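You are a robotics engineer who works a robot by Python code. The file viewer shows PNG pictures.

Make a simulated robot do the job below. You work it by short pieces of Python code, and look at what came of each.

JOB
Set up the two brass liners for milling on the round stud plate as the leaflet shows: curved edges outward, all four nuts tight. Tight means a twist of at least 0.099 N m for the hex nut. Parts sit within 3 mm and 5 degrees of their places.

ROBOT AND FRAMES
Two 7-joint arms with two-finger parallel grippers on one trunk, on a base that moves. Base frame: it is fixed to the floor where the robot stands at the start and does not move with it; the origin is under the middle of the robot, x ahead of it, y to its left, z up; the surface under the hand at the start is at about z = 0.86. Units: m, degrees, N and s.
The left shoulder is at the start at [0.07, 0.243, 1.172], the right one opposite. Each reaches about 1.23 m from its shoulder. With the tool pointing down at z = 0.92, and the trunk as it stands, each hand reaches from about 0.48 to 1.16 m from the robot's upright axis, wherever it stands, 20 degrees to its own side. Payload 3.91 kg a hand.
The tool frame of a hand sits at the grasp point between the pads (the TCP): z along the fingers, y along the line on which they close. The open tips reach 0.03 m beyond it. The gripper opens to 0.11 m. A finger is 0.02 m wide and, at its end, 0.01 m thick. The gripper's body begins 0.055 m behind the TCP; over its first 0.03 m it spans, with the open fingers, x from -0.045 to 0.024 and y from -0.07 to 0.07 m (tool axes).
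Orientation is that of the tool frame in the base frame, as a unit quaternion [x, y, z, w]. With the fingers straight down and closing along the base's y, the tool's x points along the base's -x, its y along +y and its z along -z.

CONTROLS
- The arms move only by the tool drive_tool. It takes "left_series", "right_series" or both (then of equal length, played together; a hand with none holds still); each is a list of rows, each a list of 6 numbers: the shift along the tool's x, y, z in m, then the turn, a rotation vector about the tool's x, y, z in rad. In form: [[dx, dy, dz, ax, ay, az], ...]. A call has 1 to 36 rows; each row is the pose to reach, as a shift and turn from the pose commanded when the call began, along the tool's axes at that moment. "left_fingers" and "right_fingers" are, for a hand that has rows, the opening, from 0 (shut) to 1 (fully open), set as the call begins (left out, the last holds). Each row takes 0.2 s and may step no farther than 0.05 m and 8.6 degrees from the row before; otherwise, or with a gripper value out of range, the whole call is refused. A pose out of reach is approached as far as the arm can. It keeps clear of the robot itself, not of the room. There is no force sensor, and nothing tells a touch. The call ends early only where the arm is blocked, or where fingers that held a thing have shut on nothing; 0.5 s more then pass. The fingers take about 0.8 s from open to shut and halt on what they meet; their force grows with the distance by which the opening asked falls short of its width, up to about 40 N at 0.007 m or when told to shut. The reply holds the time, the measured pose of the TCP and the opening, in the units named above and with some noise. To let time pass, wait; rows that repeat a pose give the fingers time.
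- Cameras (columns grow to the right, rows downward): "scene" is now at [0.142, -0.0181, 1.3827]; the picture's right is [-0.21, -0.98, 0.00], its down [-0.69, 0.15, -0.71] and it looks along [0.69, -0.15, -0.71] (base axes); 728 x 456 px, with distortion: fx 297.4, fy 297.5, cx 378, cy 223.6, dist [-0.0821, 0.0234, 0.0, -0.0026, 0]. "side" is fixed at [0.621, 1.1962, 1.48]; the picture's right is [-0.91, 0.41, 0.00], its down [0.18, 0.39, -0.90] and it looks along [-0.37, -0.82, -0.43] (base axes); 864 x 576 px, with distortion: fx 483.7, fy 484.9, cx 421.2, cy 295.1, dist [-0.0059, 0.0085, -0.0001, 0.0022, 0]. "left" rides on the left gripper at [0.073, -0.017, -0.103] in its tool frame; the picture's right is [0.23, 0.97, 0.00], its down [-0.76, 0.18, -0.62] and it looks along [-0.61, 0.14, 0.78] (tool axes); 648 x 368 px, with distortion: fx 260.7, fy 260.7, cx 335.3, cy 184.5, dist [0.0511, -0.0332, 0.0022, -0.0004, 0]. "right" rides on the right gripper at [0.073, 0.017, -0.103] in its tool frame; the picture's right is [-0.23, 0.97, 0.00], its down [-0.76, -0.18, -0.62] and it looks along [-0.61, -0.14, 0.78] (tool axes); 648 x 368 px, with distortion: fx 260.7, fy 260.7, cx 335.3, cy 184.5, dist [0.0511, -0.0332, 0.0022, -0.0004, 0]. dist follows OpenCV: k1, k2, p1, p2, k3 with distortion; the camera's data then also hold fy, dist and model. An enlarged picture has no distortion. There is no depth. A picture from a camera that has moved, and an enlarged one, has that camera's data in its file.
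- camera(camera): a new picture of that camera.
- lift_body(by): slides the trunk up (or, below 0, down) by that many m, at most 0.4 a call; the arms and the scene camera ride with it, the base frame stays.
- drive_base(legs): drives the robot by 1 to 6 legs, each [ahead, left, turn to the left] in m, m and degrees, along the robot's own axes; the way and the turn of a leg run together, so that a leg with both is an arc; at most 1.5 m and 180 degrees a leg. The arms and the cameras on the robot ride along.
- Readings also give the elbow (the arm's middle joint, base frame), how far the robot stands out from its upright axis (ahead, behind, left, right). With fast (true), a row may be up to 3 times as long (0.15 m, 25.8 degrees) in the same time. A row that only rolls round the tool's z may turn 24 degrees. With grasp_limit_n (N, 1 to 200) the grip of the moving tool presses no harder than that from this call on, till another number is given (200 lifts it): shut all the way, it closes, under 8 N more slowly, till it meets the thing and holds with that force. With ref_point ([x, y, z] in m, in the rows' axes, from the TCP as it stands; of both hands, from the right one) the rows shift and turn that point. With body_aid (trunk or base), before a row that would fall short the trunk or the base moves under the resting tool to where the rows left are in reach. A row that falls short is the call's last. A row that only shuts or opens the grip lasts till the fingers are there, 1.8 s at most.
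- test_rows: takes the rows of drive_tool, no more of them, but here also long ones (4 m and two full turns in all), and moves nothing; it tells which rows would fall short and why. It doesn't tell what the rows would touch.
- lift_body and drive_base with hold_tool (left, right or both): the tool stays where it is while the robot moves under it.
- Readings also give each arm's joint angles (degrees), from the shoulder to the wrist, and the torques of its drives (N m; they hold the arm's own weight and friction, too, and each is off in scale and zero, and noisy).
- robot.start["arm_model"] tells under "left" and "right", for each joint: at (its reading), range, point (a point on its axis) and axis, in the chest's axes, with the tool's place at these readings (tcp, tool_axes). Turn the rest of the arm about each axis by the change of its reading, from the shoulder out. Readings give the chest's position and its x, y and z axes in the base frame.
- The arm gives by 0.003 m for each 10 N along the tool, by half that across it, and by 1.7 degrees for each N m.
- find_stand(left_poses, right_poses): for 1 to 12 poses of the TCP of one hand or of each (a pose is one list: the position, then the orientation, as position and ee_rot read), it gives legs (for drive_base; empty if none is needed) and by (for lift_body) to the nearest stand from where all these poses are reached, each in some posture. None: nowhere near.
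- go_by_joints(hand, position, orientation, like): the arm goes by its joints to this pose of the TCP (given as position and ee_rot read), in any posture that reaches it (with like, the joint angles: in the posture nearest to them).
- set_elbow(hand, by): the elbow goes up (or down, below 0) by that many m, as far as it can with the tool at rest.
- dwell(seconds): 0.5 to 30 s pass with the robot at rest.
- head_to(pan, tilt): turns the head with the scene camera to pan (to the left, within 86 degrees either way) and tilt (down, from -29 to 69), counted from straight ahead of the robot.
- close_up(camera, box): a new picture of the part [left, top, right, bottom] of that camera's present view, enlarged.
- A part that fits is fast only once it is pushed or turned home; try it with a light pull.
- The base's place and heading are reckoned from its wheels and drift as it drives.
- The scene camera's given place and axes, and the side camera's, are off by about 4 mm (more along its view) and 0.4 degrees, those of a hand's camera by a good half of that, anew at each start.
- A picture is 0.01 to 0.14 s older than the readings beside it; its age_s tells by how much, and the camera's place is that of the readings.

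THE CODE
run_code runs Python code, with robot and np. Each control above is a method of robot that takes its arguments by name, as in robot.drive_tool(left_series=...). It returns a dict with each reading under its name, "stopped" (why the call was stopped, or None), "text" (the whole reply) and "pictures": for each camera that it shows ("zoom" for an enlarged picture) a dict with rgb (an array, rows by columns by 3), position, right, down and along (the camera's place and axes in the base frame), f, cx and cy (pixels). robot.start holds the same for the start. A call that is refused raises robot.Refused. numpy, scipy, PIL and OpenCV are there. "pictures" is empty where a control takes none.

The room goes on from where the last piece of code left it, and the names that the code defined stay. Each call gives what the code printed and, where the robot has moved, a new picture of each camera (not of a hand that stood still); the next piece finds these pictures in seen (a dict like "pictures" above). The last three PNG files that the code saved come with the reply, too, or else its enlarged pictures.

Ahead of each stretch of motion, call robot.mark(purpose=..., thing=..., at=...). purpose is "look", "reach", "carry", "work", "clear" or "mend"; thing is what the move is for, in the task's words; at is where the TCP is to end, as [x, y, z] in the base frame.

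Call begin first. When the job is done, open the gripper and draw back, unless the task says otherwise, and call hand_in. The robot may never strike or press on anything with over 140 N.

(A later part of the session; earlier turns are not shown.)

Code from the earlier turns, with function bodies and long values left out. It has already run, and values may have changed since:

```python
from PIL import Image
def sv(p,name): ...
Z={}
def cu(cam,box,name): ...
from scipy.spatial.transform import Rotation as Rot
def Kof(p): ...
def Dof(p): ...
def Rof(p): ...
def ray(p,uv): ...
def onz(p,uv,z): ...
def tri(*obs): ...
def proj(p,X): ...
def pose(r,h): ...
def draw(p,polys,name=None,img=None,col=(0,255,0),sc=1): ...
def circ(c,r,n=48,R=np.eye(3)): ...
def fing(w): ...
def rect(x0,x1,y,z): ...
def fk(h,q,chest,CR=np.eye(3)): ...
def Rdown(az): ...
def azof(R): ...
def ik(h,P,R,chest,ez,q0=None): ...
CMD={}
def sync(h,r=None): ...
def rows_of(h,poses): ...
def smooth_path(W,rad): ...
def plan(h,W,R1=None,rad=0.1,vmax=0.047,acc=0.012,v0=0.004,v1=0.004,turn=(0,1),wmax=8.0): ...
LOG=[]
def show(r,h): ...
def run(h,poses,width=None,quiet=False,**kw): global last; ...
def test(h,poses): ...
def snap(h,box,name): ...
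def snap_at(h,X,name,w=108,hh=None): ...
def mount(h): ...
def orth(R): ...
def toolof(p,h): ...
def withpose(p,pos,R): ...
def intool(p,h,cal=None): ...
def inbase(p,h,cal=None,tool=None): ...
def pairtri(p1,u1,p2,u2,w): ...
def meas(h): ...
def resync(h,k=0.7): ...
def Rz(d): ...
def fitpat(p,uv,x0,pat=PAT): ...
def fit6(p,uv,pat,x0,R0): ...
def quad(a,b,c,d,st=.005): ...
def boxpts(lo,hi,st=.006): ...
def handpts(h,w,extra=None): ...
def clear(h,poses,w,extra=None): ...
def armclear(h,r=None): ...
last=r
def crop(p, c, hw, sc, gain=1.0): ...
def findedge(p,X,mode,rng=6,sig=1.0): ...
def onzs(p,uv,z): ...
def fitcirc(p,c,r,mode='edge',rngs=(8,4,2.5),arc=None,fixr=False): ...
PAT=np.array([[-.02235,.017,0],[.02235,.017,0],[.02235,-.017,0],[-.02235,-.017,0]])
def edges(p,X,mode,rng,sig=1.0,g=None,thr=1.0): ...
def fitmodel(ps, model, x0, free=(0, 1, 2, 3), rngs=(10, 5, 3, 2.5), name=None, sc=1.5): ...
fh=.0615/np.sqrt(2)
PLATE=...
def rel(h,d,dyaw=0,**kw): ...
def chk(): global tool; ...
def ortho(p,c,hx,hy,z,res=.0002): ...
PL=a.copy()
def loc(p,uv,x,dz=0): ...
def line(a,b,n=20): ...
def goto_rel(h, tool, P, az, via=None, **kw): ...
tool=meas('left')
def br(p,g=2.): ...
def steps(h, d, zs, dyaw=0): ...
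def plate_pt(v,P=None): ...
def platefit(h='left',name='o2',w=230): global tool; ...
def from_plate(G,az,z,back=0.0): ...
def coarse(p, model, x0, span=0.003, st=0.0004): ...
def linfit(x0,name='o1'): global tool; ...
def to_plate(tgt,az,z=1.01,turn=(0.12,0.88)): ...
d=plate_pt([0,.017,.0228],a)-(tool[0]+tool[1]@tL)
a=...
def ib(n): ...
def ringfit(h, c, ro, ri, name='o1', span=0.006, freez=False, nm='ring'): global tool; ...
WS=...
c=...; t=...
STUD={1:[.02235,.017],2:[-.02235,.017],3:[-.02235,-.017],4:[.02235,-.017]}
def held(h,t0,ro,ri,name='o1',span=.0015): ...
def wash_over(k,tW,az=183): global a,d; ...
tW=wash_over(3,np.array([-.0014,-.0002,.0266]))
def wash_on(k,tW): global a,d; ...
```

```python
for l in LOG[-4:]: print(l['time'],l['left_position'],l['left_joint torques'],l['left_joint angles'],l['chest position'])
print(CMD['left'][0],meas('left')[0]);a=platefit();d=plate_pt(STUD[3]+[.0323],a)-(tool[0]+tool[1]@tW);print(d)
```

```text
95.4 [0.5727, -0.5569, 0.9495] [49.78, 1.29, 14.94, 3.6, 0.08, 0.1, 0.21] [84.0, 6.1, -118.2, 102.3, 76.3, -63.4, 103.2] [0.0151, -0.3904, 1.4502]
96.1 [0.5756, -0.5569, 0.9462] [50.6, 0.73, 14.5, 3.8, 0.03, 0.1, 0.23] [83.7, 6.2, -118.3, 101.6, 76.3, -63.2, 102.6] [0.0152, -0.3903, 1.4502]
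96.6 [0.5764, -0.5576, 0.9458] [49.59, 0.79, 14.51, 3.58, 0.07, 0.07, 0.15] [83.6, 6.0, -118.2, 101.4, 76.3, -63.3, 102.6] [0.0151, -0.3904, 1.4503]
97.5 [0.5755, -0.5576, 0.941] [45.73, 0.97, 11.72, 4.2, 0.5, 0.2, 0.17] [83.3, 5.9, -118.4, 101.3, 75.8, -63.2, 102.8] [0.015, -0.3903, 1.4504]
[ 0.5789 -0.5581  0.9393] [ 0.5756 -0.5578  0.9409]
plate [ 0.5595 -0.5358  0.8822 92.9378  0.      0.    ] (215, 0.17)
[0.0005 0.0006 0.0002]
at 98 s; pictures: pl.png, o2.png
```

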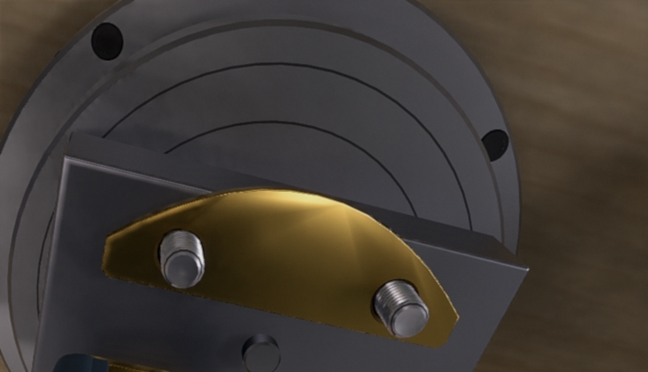

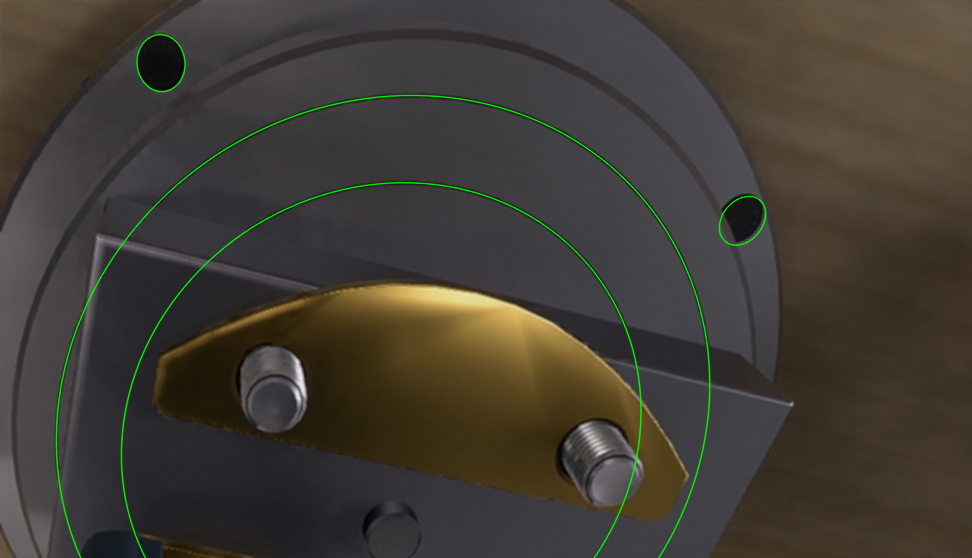

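```python
SIG=np.array([.6,.6,.4,.45,.07,.06,.035])
def jac(h,r,tip=.03):
    q=np.array(r[h+'_joint angles']);ch=np.array(r['chest position']);CR=np.array(r['chest axes']).T
    p,R,_=fk(h,q,ch,CR);J=np.zeros((6,7))
    for i in range(7):
        q2=q.copy();q2[i]+=.01;p2,R2,_=fk(h,q2,ch,CR)
        J[:3,i]=(p2+R2[:,2]*tip-p-R[:,2]*tip)/np.radians(.01);J[3:,i]=Rot.from_matrix(orth(R2)@orth(R).T).as_rotvec()/np.radians(.01)
    return J
def force(h,tau0,r=None):
    # force of the surroundings on the fingertips, base axes
    r=r or last;J=jac(h,r)[:3,:6];dt=(np.array(r[h+'_joint torques'])-tau0)[:6]
    return -np.linalg.lstsq(J.T/SIG[:6,None],dt/SIG[:6],rcond=None)[0]
tau0=np.mean([l['left_joint torques'] for l in LOG[-4:-1]],0);print(force('left',tau0))
def off(k,tW,h='left'):
    global a
    a=platefit(h);d=plate_pt(STUD[k]+[.0323],a)-(tool[0]+tool[1]@tW);print('offset',d,'F',force(h,tau0).round(1));return d
p,R=CMD['left']
run('left',[(p+[.0003,.0004,.001],R),(p+[.0004,.0005,0],R),(p+[.0004,.0005,-.0012],R)]);d=off(3,tW);held('left',tW,.00863,.00467);
```

```text
[2.0963 0.0518 6.14  ]
left t 98.4 p [ 0.5769 -0.5583  0.9395] err mm [-2.4 -0.7  1.4] rot err [ 0.11  0.12 -0.25] az 182.7 w 0.0165 stop None
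   q [83.1, 6.0, -118.4, 101.1, 75.8, -63.1, 102.6] tau [50.14, 1.3, 14.57, 4.0, 0.04, 0.06, 0.22] elbow [0.6037, -0.1116, 1.37] chest z 1.4502
plate [ 0.5602 -0.5363  0.883  92.9222  0.      0.    ] (215, 0.18)
offset [-0.0002 -0.0001  0.003 ] F [-0.  -0.2 -0.1]
held [-0.0015 -0.0002  0.0266] (144, 0.64)
at 98 s; pictures: scene, side, o2.png, ring.png, o1.png
```

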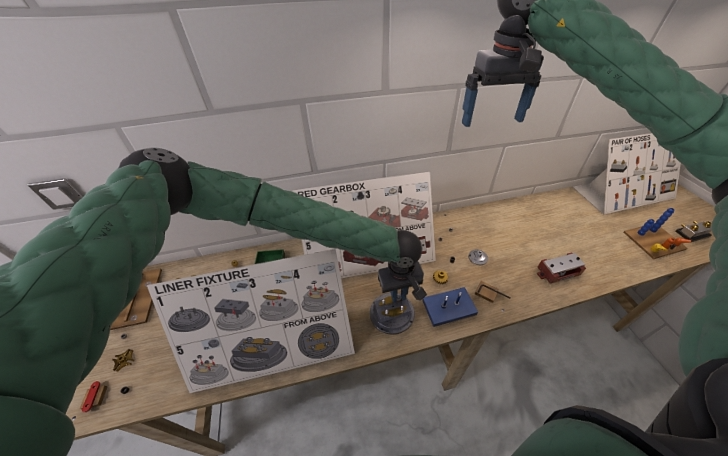

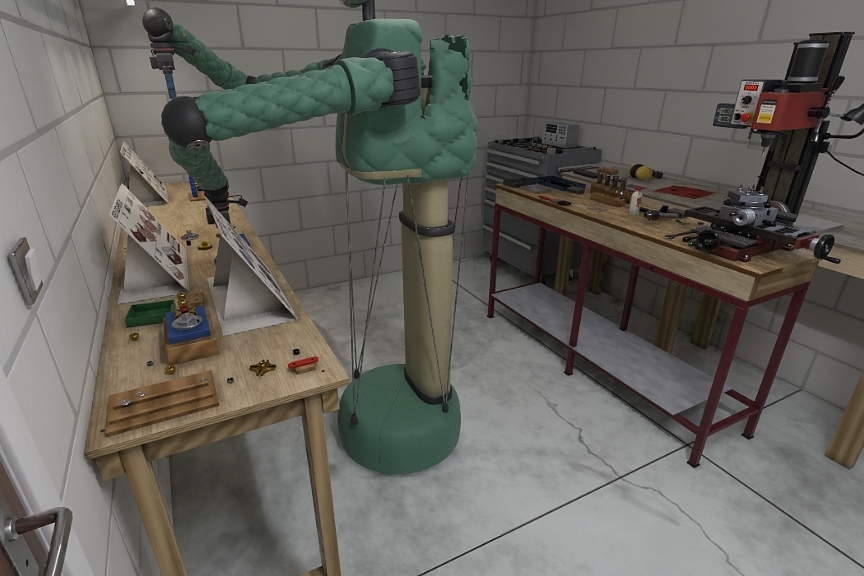

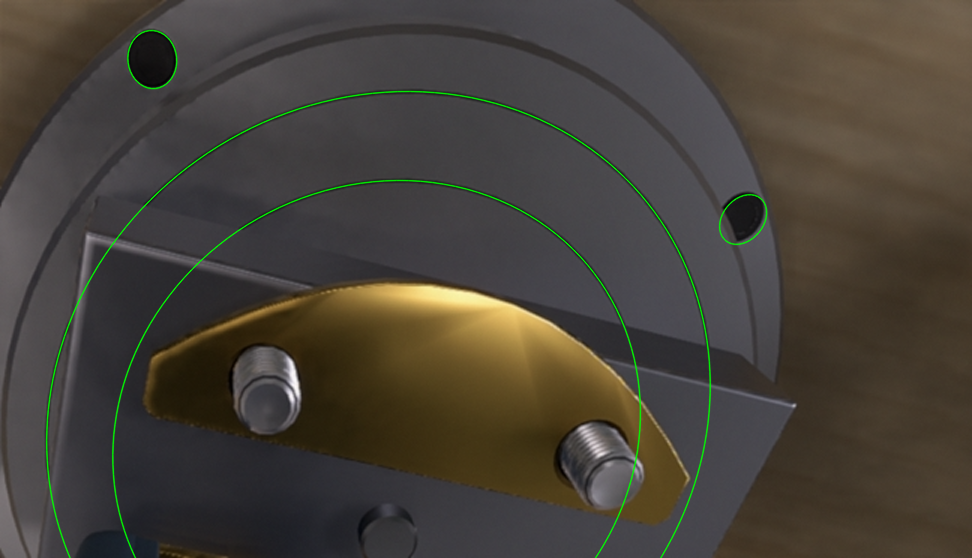

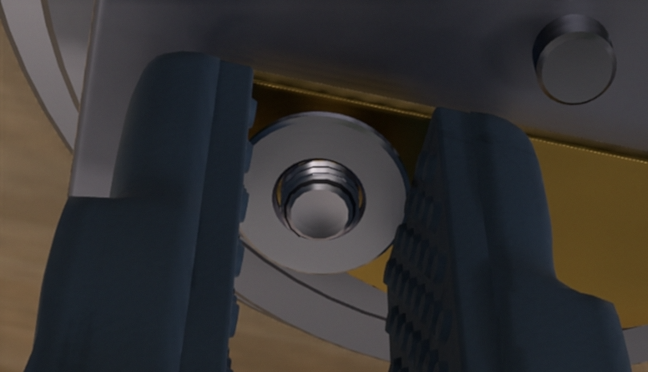

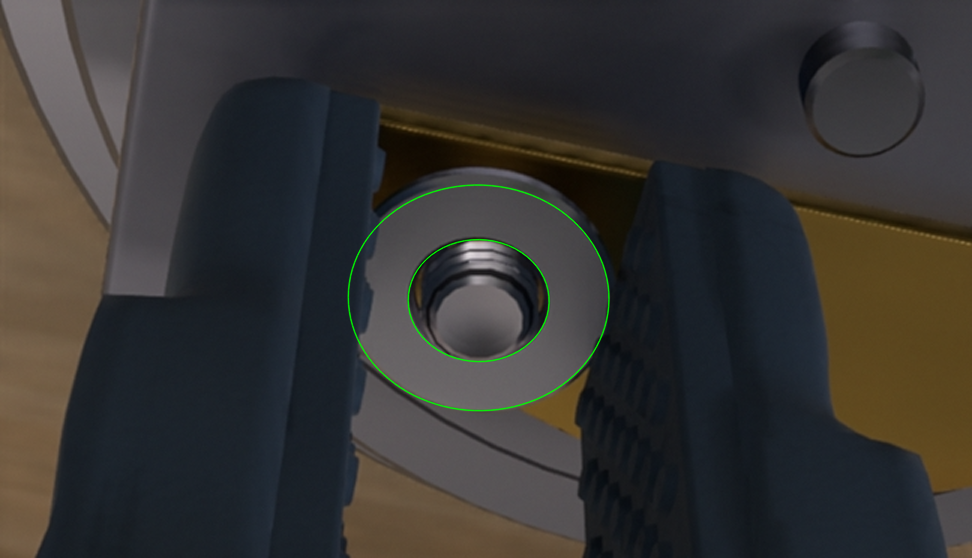

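```python
def wash_down(k,tW):
    global d
    p,R=CMD['left'];dz=plate_pt(STUD[k]+[.0225+.0306],a)[2]-tool[0][2]
    run('left',[(p+np.r_[d[:2]*.5,dz*f],R) for f in(.6,1)],quiet=True);d=off(k,tW);print(armclear('left'))
    assert d[2]>.0045
    robot.mark(purpose='clear',thing='washer',at=(CMD['left'][0]+[0,0,.05]).tolist())
    run('left',[CMD['left']],width=.025)
    snap_at('left',plate_pt(STUD[k]+[.025]),'rel',108)
wash_down(3,tW)
def from_plate(G,az,z,back=0.0):
    p0=CMD['left'][0]
    W=[p0+[0,0,.06],[p0[0]-.005,min(-.545,p0[1]-.005),1.225],[min(G[0],.72),G[1],1.225]]
    rad=[.03,.14,.2]
    if G[0]>.82: W+=[[G[0]-.05,G[1],z+.07],[G[0]-.012,G[1],z+.008]];rad+=[.08,.02]
    elif G[0]>.76: W+=[[G[0]-back,G[1],z+.04]];rad+=[.06]
    else: W+=[[G[0],G[1],z+.05]];rad+=[.06]
    return plan('left',W+[[G[0],G[1],z]],Rdown(az),rad=rad,turn=(0.15,0.85),acc=.012,v1=.003)
G=WS[4];resync('left',.5)
T=from_plate(G+[-.003,0,0],183,.921);print(len(T),test('left',T),clear('left',T,.025))
print(clear('left',[(G+[0,0,.027],Rdown(183))]*2,.025))
```

```text
plate [ 0.5598 -0.5362  0.8828 92.8904  0.      0.    ] (212, 0.19)
offset [ 0.     -0.0006  0.0055] F [ 0.2 -0.6  0.5]
{'leaf': 84, 'red': 261, 'geneva': 380, 'wall': 286, 'blue': 229, 'switch': 476}
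left t 99.9 p [ 0.5758 -0.5566  0.9367] err mm [-3.4  1.   1.4] rot err [ 0.11  0.12 -0.25] az 182.7 w 0.0252 stop None
   q [82.9, 6.1, -118.5, 101.1, 75.7, -63.0, 102.5] tau [50.14, 1.0, 14.89, 3.34, 0.22, 0.0, 0.17] elbow [0.6032, -0.108, 1.3674] chest z 1.4503
33 every row is in reach {'leaf': (72, [0.62, -0.299, 1.225]), 'wall': (33, [0.829, 0.249, 0.921]), 'blue': (78, [0.578, -0.557, 0.938]), 'switch': (15, [0.829, 0.249, 0.921])}
{'leaf': (34, [0.705, -0.154, 0.921]), 'red': (96, [0.705, -0.154, 0.921]), 'geneva': (62, [0.705, -0.154, 0.921]), 'wall': (30, [0.832, 0.249, 0.907]), 'switch': (16, [0.832, 0.249, 0.907])}
at 100 s; pictures: scene, left, side, pl.png, o2.png, rel.png
```

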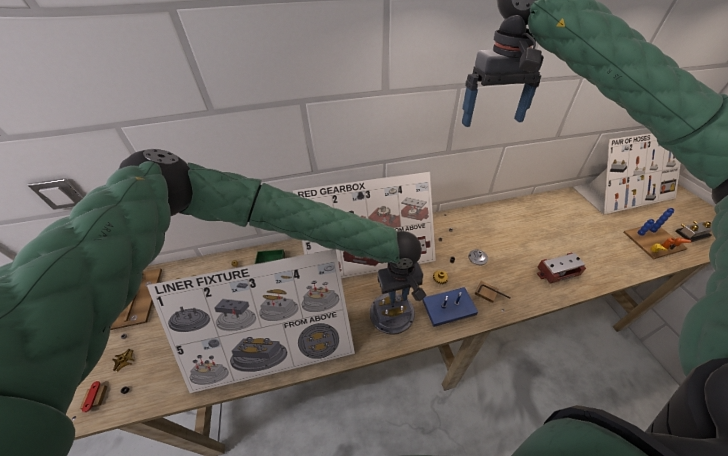

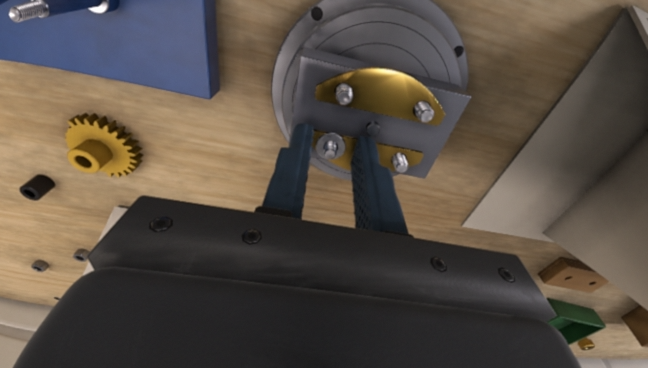

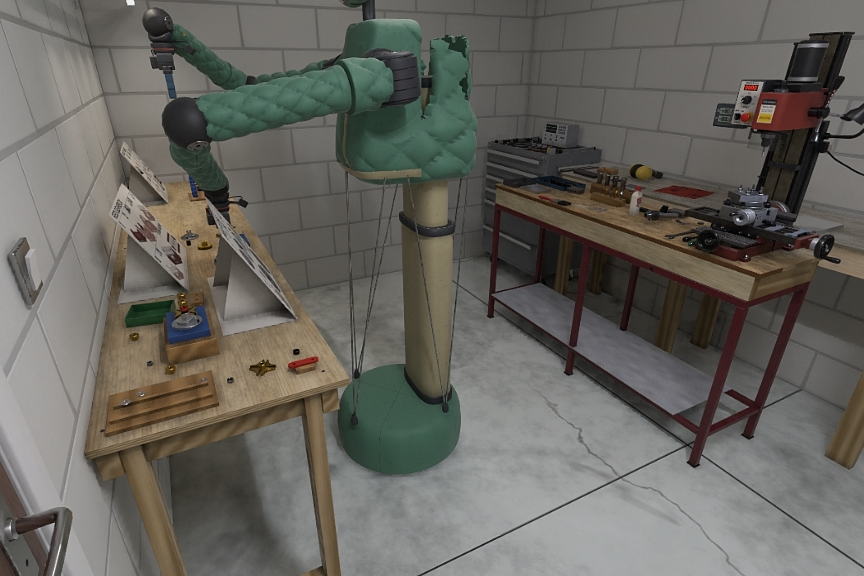

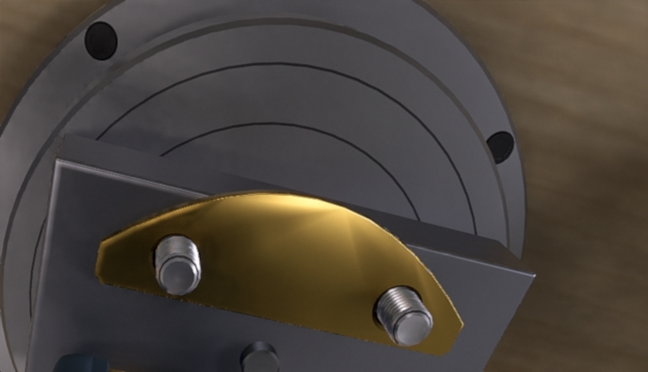

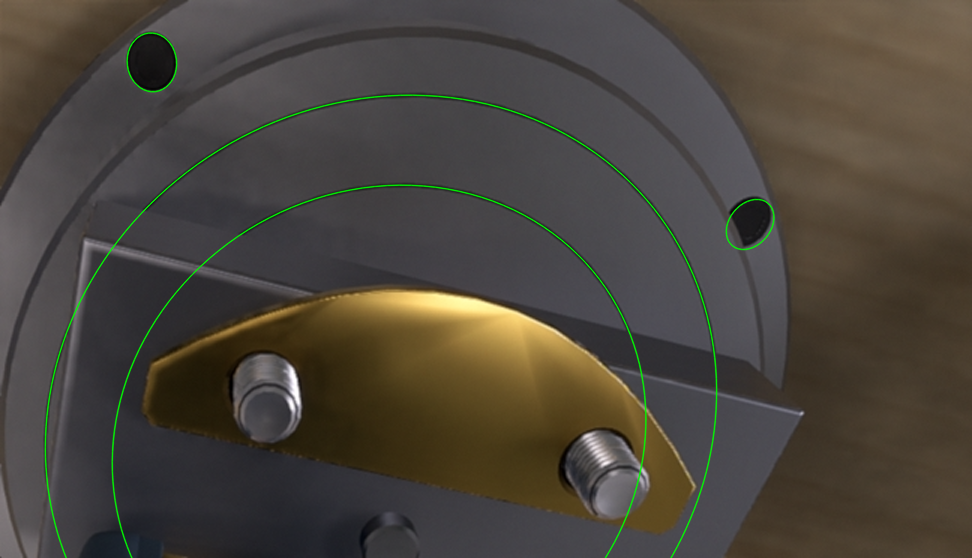

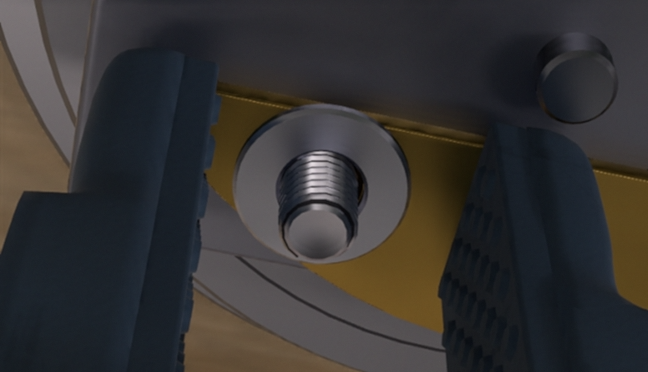

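```python
robot.mark(purpose='reach',thing='second washer',at=(G+[0,0,.027]).tolist())
resync('left',.6)
T=from_plate(G+[-.003,0,0],183,.921)
r=run('left',T);print(armclear('left'))
c,t=ringfit('left',G,.00863,.00467)
```

```text
left t 107.4 p [0.8295 0.2482 0.9198] err mm [ 0.7 -0.5 -1.2] rot err [-0.    0.11 -0.25] az 182.7 w 0.0252 stop None
   q [81.5, 54.6, -117.1, 66.8, 99.6, -56.5, 12.7] tau [47.32, 8.44, 11.67, -2.1, 0.01, 0.04, 0.25] elbow [0.3981, 0.2823, 1.3843] chest z 1.4517
{'leaf': 283, 'red': 550, 'geneva': 247, 'wall': 85, 'blue': 980, 'switch': 69}
ring [0.8313 0.2484 0.8799] (151, 0.23) in tool [-0.0016 -0.0003  0.0392] | free z [-0.0013 -0.0003  0.0386] (152, 0.15)
at 107 s; pictures: scene, left, side, ring.png, o1.png
```

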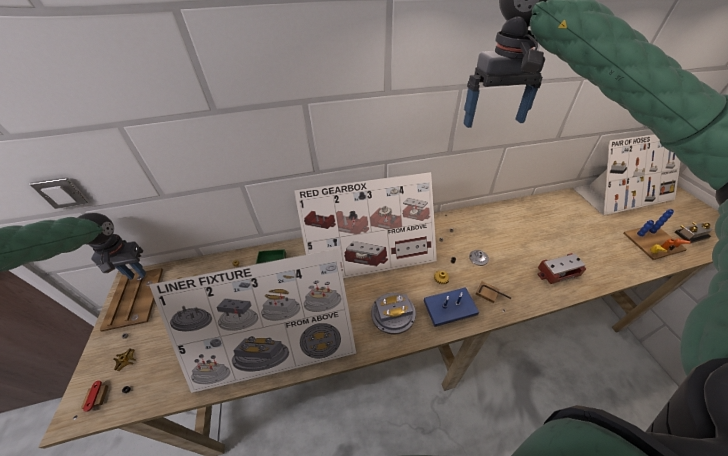

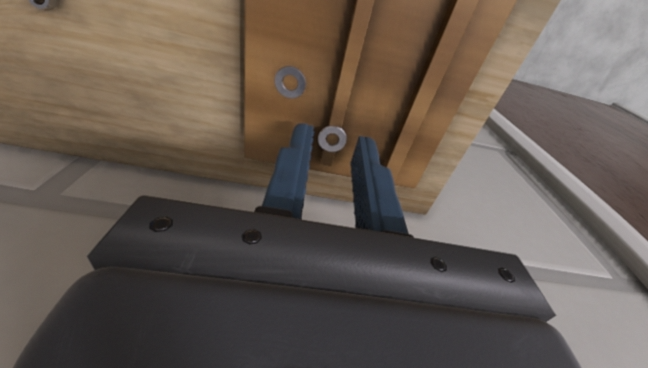

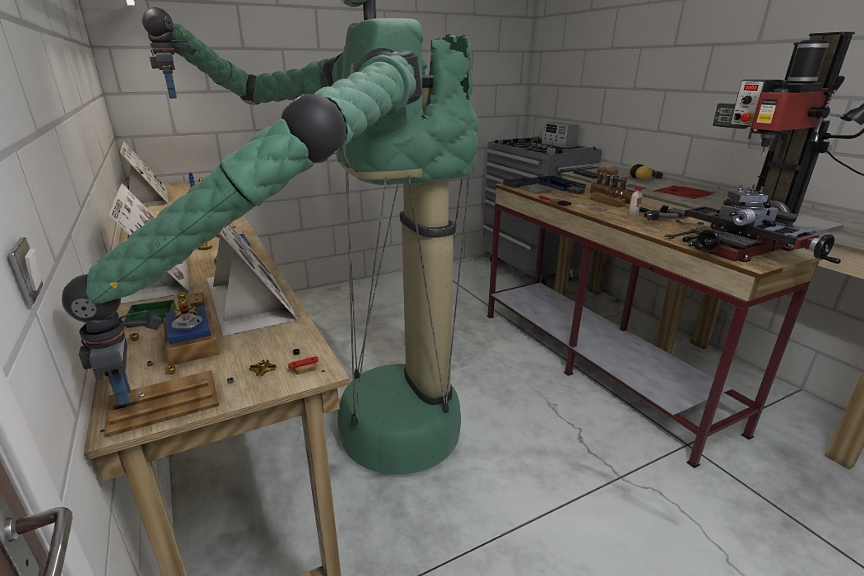

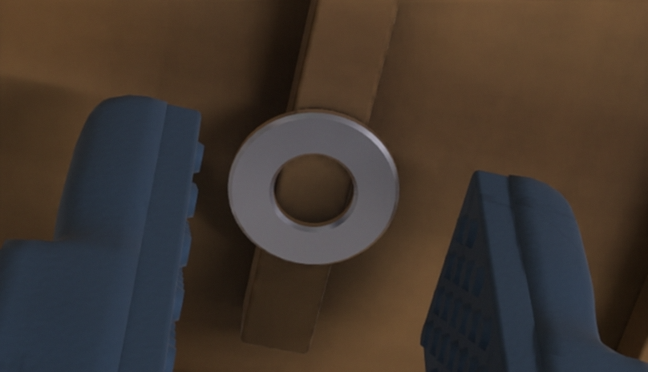

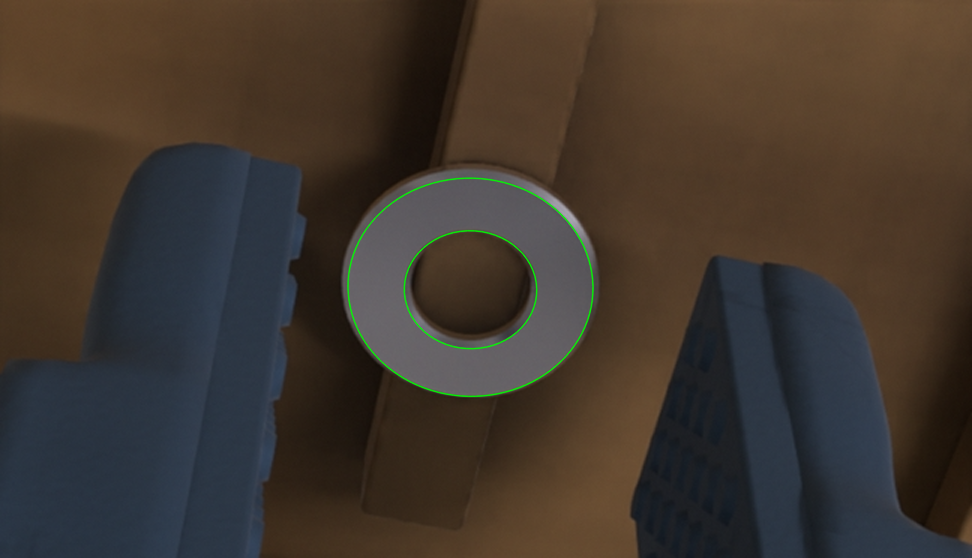

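```python
def ringfit(h,c,ro,ri,name='o1',span=.006,nm='ring'):
    global tool,tfree,qfree
    tool=meas(h);p=inbase(snap_at(h,c,nm,108),h,tool=tool);Z[nm]['meas']=tool
    M=[(circ([0,0,0],ro,100),'edge'),(circ([0,0,0],ri,60),'edge')]
    x=coarse(p,M,np.r_[c,0],span,.0003)
    x,q=fitmodel(p,M,x,free=(0,1),rngs=(4,3,2),name=name)
    x2,qfree=fitmodel(p,M,x,free=(0,1,2),rngs=(2,2));tfree=tool[1].T@(x2[:3]-tool[0])
    t=tool[1].T@(x[:3]-tool[0]);print('ring',x[:3],q,'in tool',t,'| free z',tfree,qfree);return x[:3],t
r=run('left',steps('left',tool[1]@np.array([-.0008,-.0001,.0118]),(.4,.8,1)))
c,t=ringfit('left',c,.00863,.00467,span=.003);zW=tfree[2]
assert .025<zW<.028 and abs(t[1])<.002 and abs(t[0])<.003 and abs(zW-t[2])<.0015
r=run('left',[CMD['left']],width=0);tool=meas('left')
tW=held('left',np.array([tfree[0],-.0002,zW]),.00863,.00467,name='o3')
assert .015<r['left_width']<.0185
resync('left',.6)
tW=wash_over(2,tW)
```

```text
left t 108.3 p [0.8297 0.2474 0.9071] err mm [ 0.1 -1.2 -2.1] rot err [-0.    0.11 -0.25] az 182.7 w 0.0252 stop None
   q [80.4, 54.1, -116.8, 65.9, 99.7, -55.9, 12.4] tau [47.63, 9.26, 11.93, -1.97, 0.01, 0.08, 0.19] elbow [0.4022, 0.2827, 1.3737] chest z 1.4517
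ring [0.8309 0.2479 0.8799] (161, 0.14) in tool [-0.002  -0.      0.0271] | free z [-0.002 -0.     0.027] (161, 0.17)
left t 108.9 p [0.8299 0.2471 0.9072] err mm [ 0.3 -1.5 -2. ] rot err [-0.12  0.23 -0.25] az 182.7 w 0.0165 stop None
   q [80.4, 54.1, -116.8, 65.8, 99.8, -55.9, 12.4] tau [47.72, 8.66, 11.94, -2.16, 0.0, 0.04, 0.18] elbow [0.4022, 0.2827, 1.3737] chest z 1.4517
held [-0.002  -0.0002  0.027 ] (149, 0.46)
33 {'leaf': (72, [0.605, -0.25, 1.225]), 'wall': (33, [0.829, 0.248, 0.91]), 'blue': (86, [0.542, -0.559, 0.95]), 'switch': (16, [0.829, 0.248, 0.912])}
left t 116.5 p [ 0.5433 -0.5593  0.9494] err mm [ 1.2 -0.3 -0.7] rot err [-0.23 -0.12  0.21] az 183.2 w 0.0165 stop None
   q [83.9, 5.5, -118.9, 105.1, 74.3, -63.3, 107.7] tau [48.98, 1.35, 14.39, 4.29, 0.18, 0.07, 0.17] elbow [0.6058, -0.1175, 1.3767] chest z 1.45
{'leaf': 104, 'red': 297, 'geneva': 392, 'wall': 288, 'blue': 237, 'switch': 485}
plate [ 0.5602 -0.5362  0.8823 93.4118  0.      0.    ] (208, 0.16)
held [-0.002  -0.0002  0.027 ] (150, 0.68)
offset [-0.0016  0.0002 -0.0076]
at 117 s; pictures: scene, left, side, o2.png, ring.png, o1.png
```

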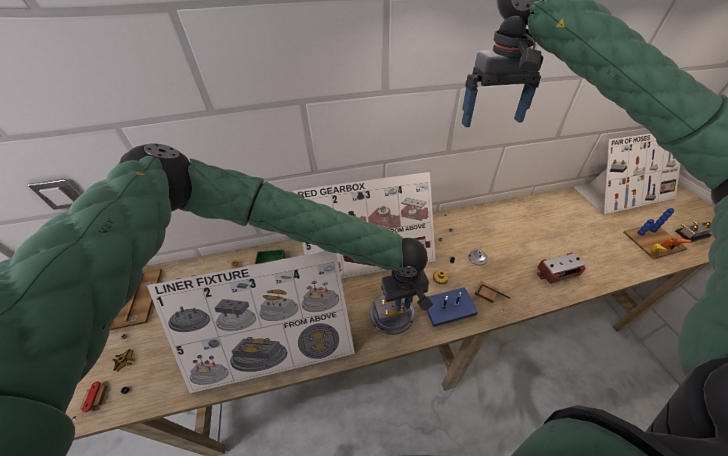

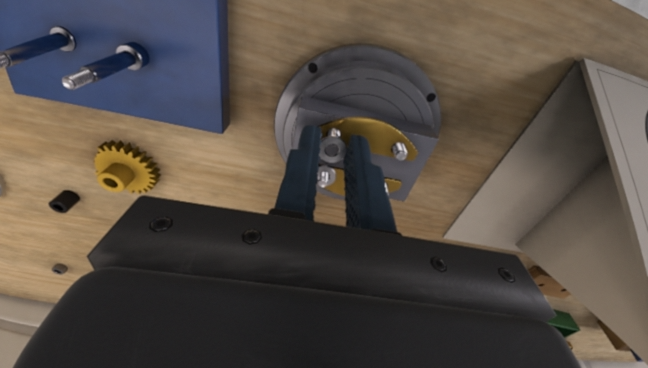

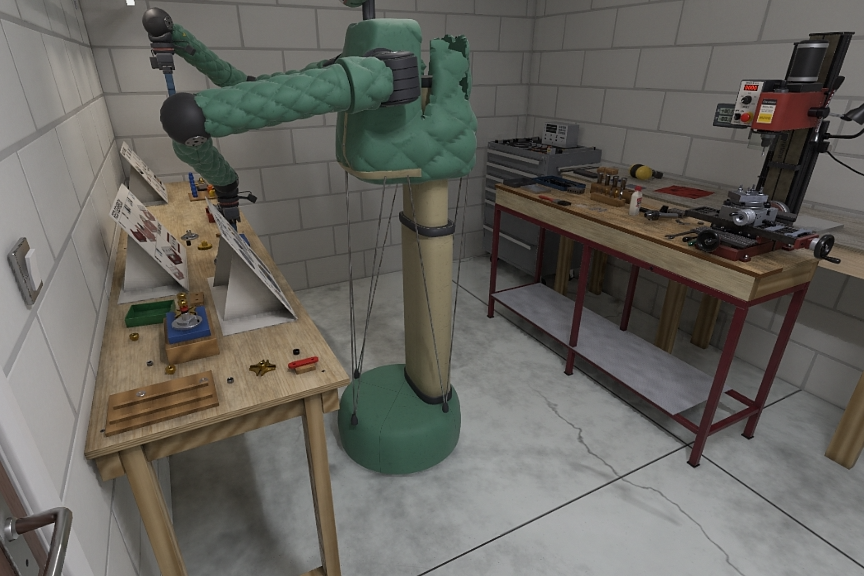

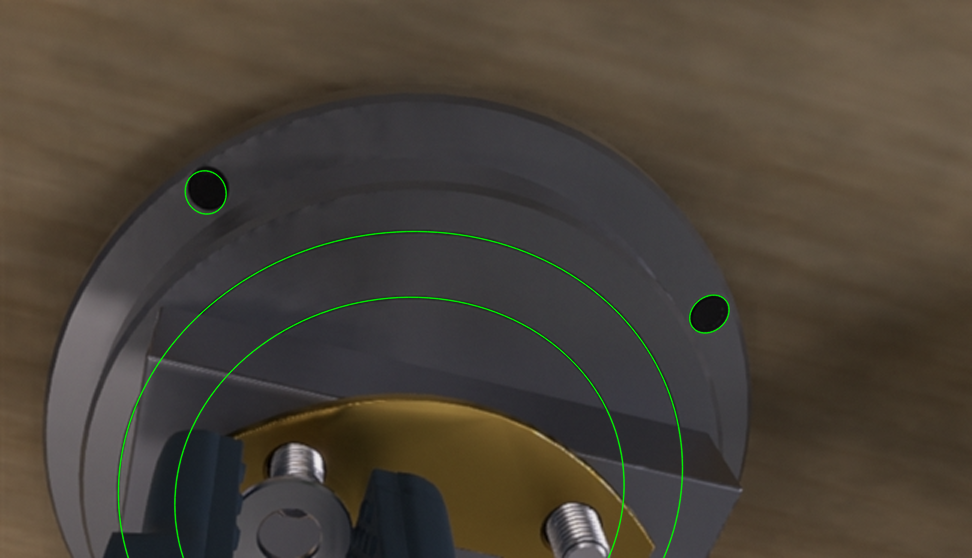

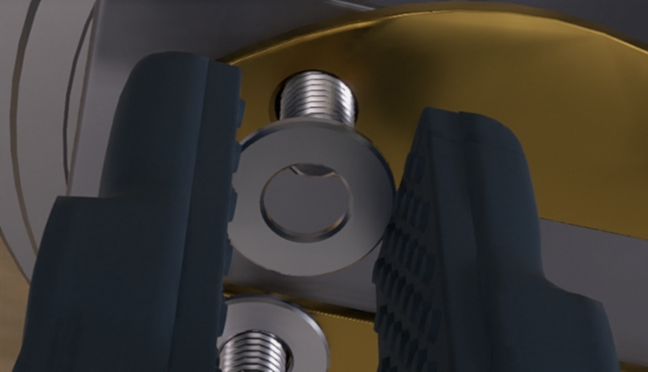

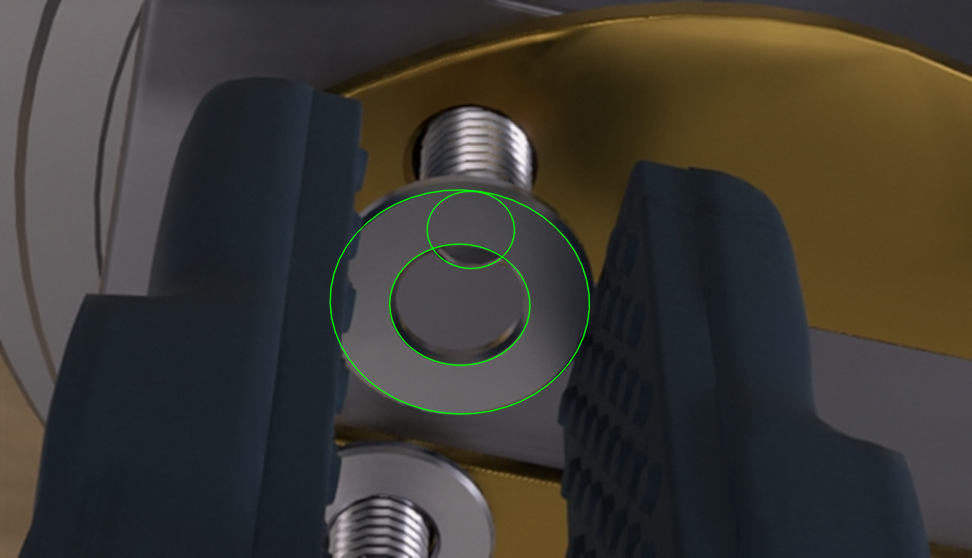

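```python
def mkplate(zf,rf): return [(circ([0,0,0],.04,160),'line'),(circ([0,0,0],.05,200),'line')]+[(circ([i*rf/2**.5,j*rf/2**.5,zf],.00328,40),'edge') for i in(-1,1) for j in (-1,1)]
p=inbase(Z['pl'],'left',tool=tool);xr,_=fitmodel(p,PLATE[:2],a,free=(0,1,2),rngs=(3,2))
for zf in(-.0129,-.0135,-.014,-.0145,-.015):
    f=[fitcirc(p,plate_pt([s*fh,fh,zf],xr),.00328,'edge',(4,2.5,2))[0] for s in(-1,1)]
    print(zf,[round(np.linalg.norm((c_-xr[:3])[:2])*1000,2) for c_ in f],round(np.linalg.norm(f[0]-f[1])*1000/2**.5,2),[round(np.degrees(np.arctan2(*(c_-xr[:3])[1::-1]))%90-45,2) for c_ in f])
```

```text
-0.0129 [np.float64(61.77), np.float64(61.4)] 61.13 [np.float64(2.71), np.float64(3.55)]
-0.0135 [np.float64(61.66), np.float64(61.47)] 61.34 [np.float64(2.82), np.float64(3.25)]
-0.014 [np.float64(61.58), np.float64(61.53)] 61.5 [np.float64(2.92), np.float64(3.02)]
-0.0145 [np.float64(61.49), np.float64(61.58)] 61.66 [np.float64(3.02), np.float64(2.78)]
-0.015 [np.float64(61.4), np.float64(61.64)] 61.82 [np.float64(3.12), np.float64(2.55)]
at 117 s; pictures: none, as the robot has not moved
```

```python
PLATE=mkplate(-.014,.0615);PL[3]=92.97;PL[2]=.882
def wash_on(k,tW):
    global d,tau0
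    tau0=np.array(last['left_joint torques'])
    d=off(k,tW);p,R=CMD['left'];dz=d[2]+.0022
    run('left',[(p+np.r_[d[:2]*.8,dz*.4],R),(p+np.r_[d[:2],dz*.8],R),(p+np.r_[d[:2],dz],R)],quiet=True)
    d=off(k,tW);assert np.linalg.norm(d[:2])<.0014
    p,R=CMD['left'];g=.75
    run('left',[(p+np.r_[d[:2]*g,z],R) for z in(-.0005,d[2]+.0003,d[2]-.0018)],quiet=True);d=off(k,tW)
    for i in range(2):
        if d[2]>.001 and force('left',tau0)[2]<3.5: break
        p,R=CMD['left']
        run('left',[(p+np.r_[d[:2]*.8,z],R) for z in(.0005,-.0008)],quiet=True);d=off(k,tW)
    held('left',tW,.00863,.00467)
    assert d[2]>.001 and force('left',tau0)[2]<3.5
    wash_down(k,tW)
wash_on(2,tW)
```

```text
plate [ 0.5601 -0.5362  0.8827 92.967   0.      0.    ] (211, 0.1)
offset [-0.0018  0.0003 -0.0072] F [-0. -0. -0.]
plate [ 0.5584 -0.536   0.8812 92.9107  0.      0.    ] (214, 0.1)
offset [-0.0005 -0.     -0.0026] F [-0.6  0.3  0.4]
plate [ 0.5597 -0.5368  0.8825 92.9815  0.      0.    ] (210, 0.09)
offset [ 0.0004 -0.0001  0.0022] F [ 0.3  0.2 -0.1]
held [-0.0021 -0.0002  0.027 ] (144, 0.52)
plate [ 0.5594 -0.5363  0.8819 92.9998  0.      0.    ] (207, 0.1)
offset [0.0004 0.0002 0.0062] F [0.1 0.6 1.1]
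{'leaf': 95, 'red': 292, 'geneva': 382, 'wall': 289, 'blue': 225, 'switch': 485}
left t 120.0 p [ 0.5414 -0.5598  0.9348] err mm [ 1.2 -1.  -1.9] rot err [-0.11 -0.12  0.21] az 183.2 w 0.0252 stop None
   q [82.8, 5.3, -119.4, 104.3, 73.4, -63.0, 107.7] tau [48.38, 1.25, 14.28, 4.3, 0.13, 0.07, 0.15] elbow [0.6018, -0.1179, 1.3686] chest z 1.45
at 120 s; pictures: scene, left, side, pl.png, o2.png, rel.png
```

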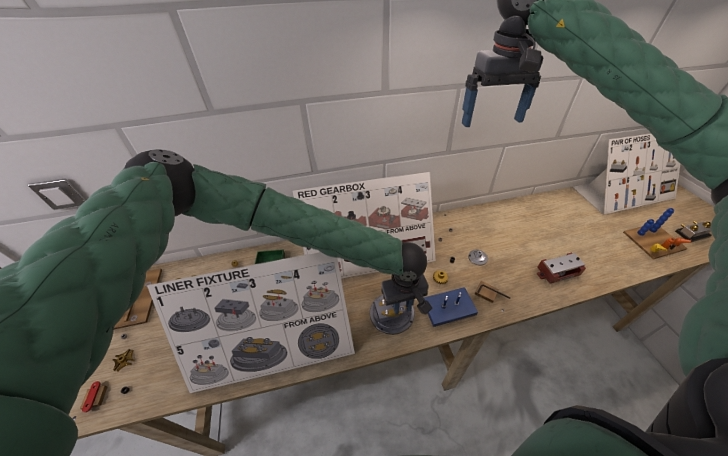

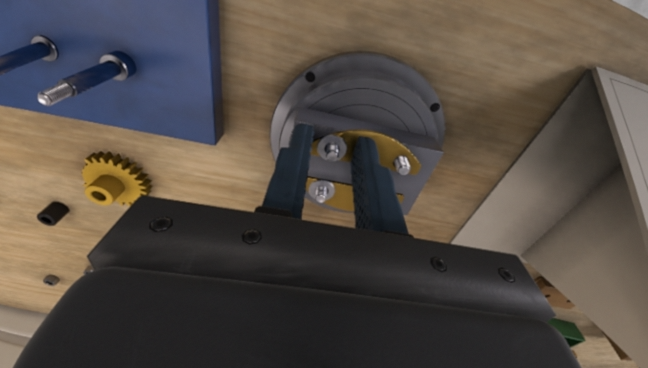

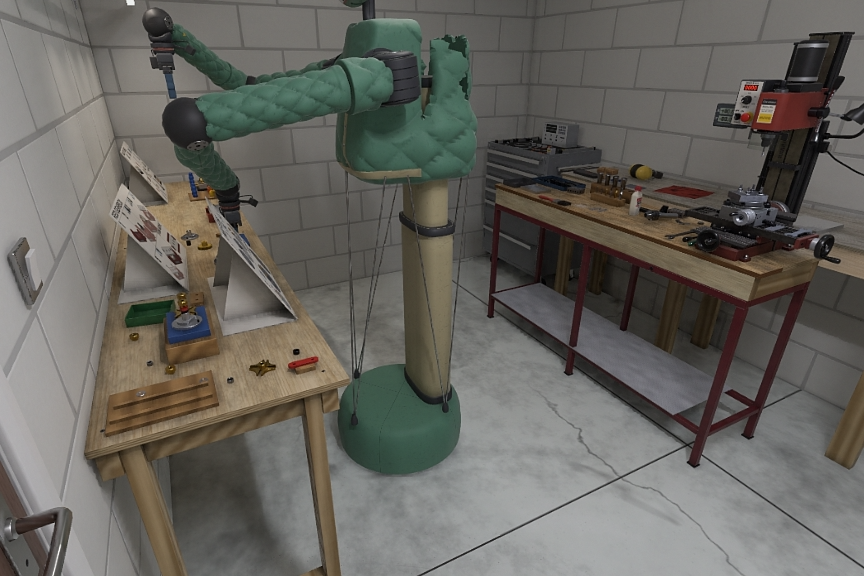

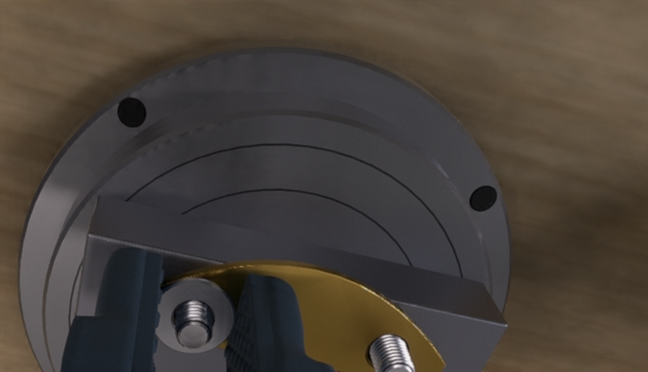

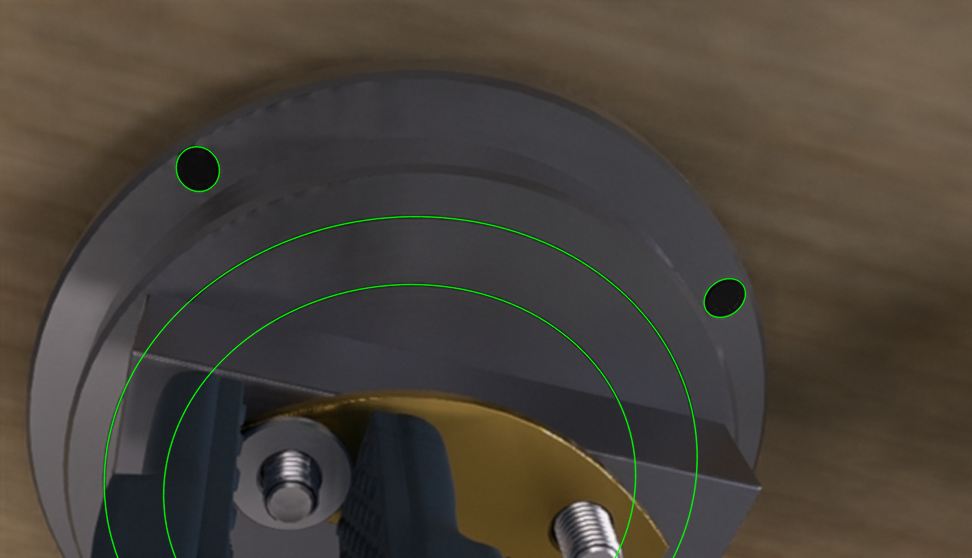

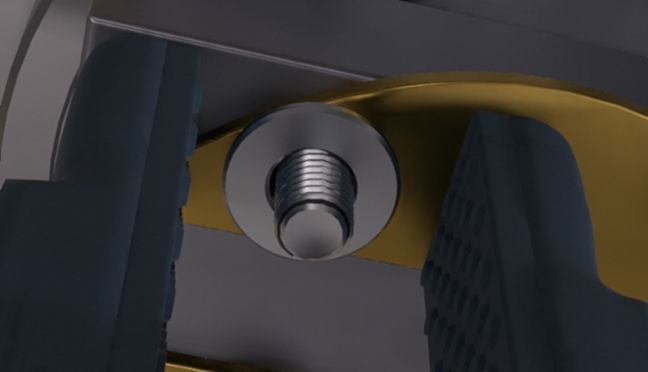

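```python
G=WS[3];robot.mark(purpose='reach',thing='third washer',at=(G+[0,0,.028]).tolist())
resync('left',.6)
T=from_plate(G,183,.918,.008);print(len(T),clear('left',T,.025))
r=run('left',T);print(armclear('left'));tau0=np.array(r['left_joint torques'])
c,t=ringfit('left',G,.00863,.00467)
```

```text
33 {'leaf': (72, [0.61, -0.25, 1.225]), 'geneva': (78, [0.808, 0.216, 0.918]), 'wall': (55, [0.808, 0.216, 0.918]), 'blue': (77, [0.541, -0.559, 0.937]), 'switch': (45, [0.808, 0.216, 0.918])}
left t 127.5 p [0.8086 0.2147 0.9194] err mm [ 0.6 -1.4  1.4] rot err [ 0.01 -0.23  0.21] az 183.2 w 0.0252 stop None
   q [82.7, 56.2, -118.0, 73.5, 96.0, -55.5, 19.3] tau [45.61, 7.45, 12.56, -1.56, 0.05, -0.04, 0.24] elbow [0.3874, 0.291, 1.3908] chest z 1.4519
{'leaf': 257, 'red': 519, 'geneva': 216, 'wall': 108, 'blue': 944, 'switch': 97}
ring [0.8063 0.2162 0.8718] (159, 0.14) in tool [0.0029 0.0014 0.0479] | free z [0.003  0.0014 0.0477] (159, 0.11)
at 128 s; pictures: scene, left, side, ring.png, o1.png
```

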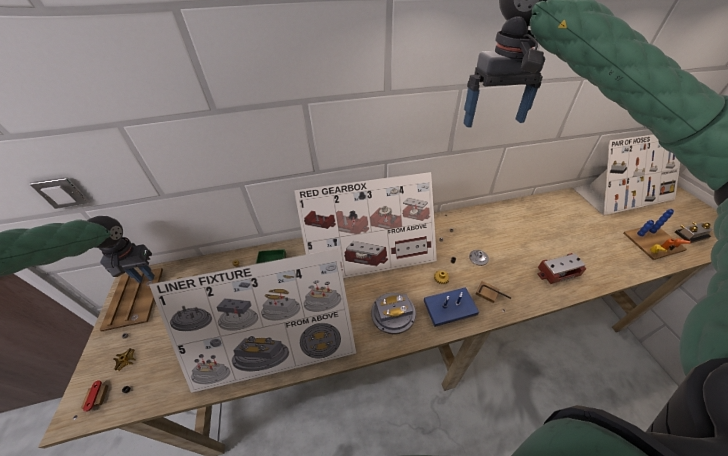

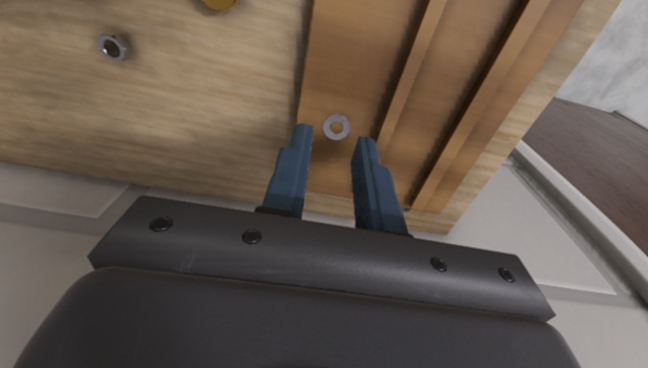

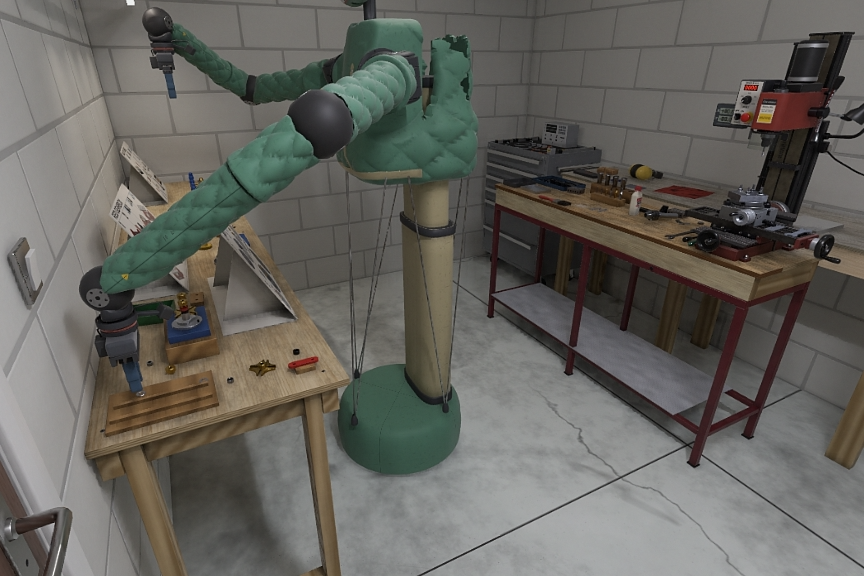

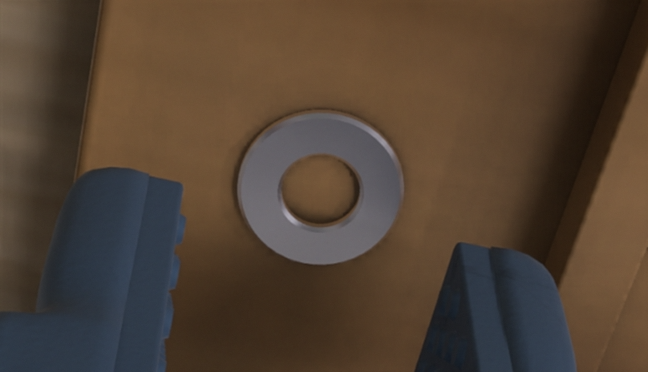

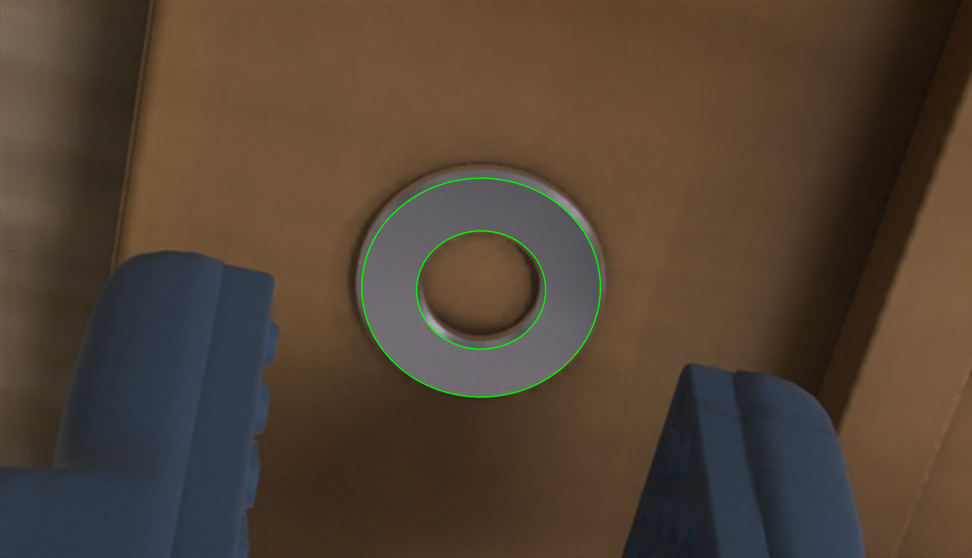

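```python
snap_at('left',[.798,.086,.868],'nB3',108);Z['nB3']['meas']=tool
def flat_pick():
    global c,t,tW,tool,r
    r=run('left',steps('left',tool[1]@(tfree-[0,-.0002,.0277]),(.3,.62,.88,1)))
    c,t=ringfit('left',c,.00863,.00467,span=.003);F=force('left',tau0);print('F',F)
    if F[2]<1 and tfree[2]>.0286:
        r=run('left',rel('left',[0,0,-(tfree[2]-.0278)]))
        c,t=ringfit('left',c,.00863,.00467,span=.003);F=force('left',tau0);print('F',F)
    assert tfree[2]<.029 and abs(t[1])<.002 and abs(t[0])<.003 and F[2]<9
    r=run('left',[CMD['left']],width=0);tool=meas('left')
    tW=held('left',np.array([tfree[0],-.0002,tfree[2]]),.00863,.00467,name='o3')
flat_pick()
```

```text
left t 128.5 p [0.8064 0.2164 0.8994] err mm [ 1.4 -1.1  1.4] rot err [ 0.   -0.11  0.21] az 183.2 w 0.0252 stop None
   q [80.8, 55.6, -117.6, 72.3, 96.0, -54.4, 18.8] tau [44.72, 7.48, 12.4, -1.96, 0.02, 0.22, 0.11] elbow [0.3901, 0.2905, 1.3808] chest z 1.4519
ring [0.8063 0.2168 0.8718] (161, 0.13) in tool [ 0.0002 -0.0002  0.0278] | free z [ 0.0001 -0.0002  0.028 ] (161, 0.08)
F [-1.2101 -0.0837  1.891 ]
left t 129.3 p [0.8076 0.2171 0.9   ] err mm [ 2.6 -0.4  2. ] rot err [ 0.   -0.11 -0.36] az 182.6 w 0.0165 stop None
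   q [80.8, 55.5, -117.5, 72.1, 96.1, -54.5, 18.2] tau [45.84, 8.78, 12.57, -1.16, 0.07, 0.07, 0.22] elbow [0.3903, 0.2866, 1.3806] chest z 1.4519
held [ 0.0002 -0.0002  0.028 ] (158, 0.15)
at 129 s; pictures: scene, left, side, o1.png, ring.png, o3.png
```

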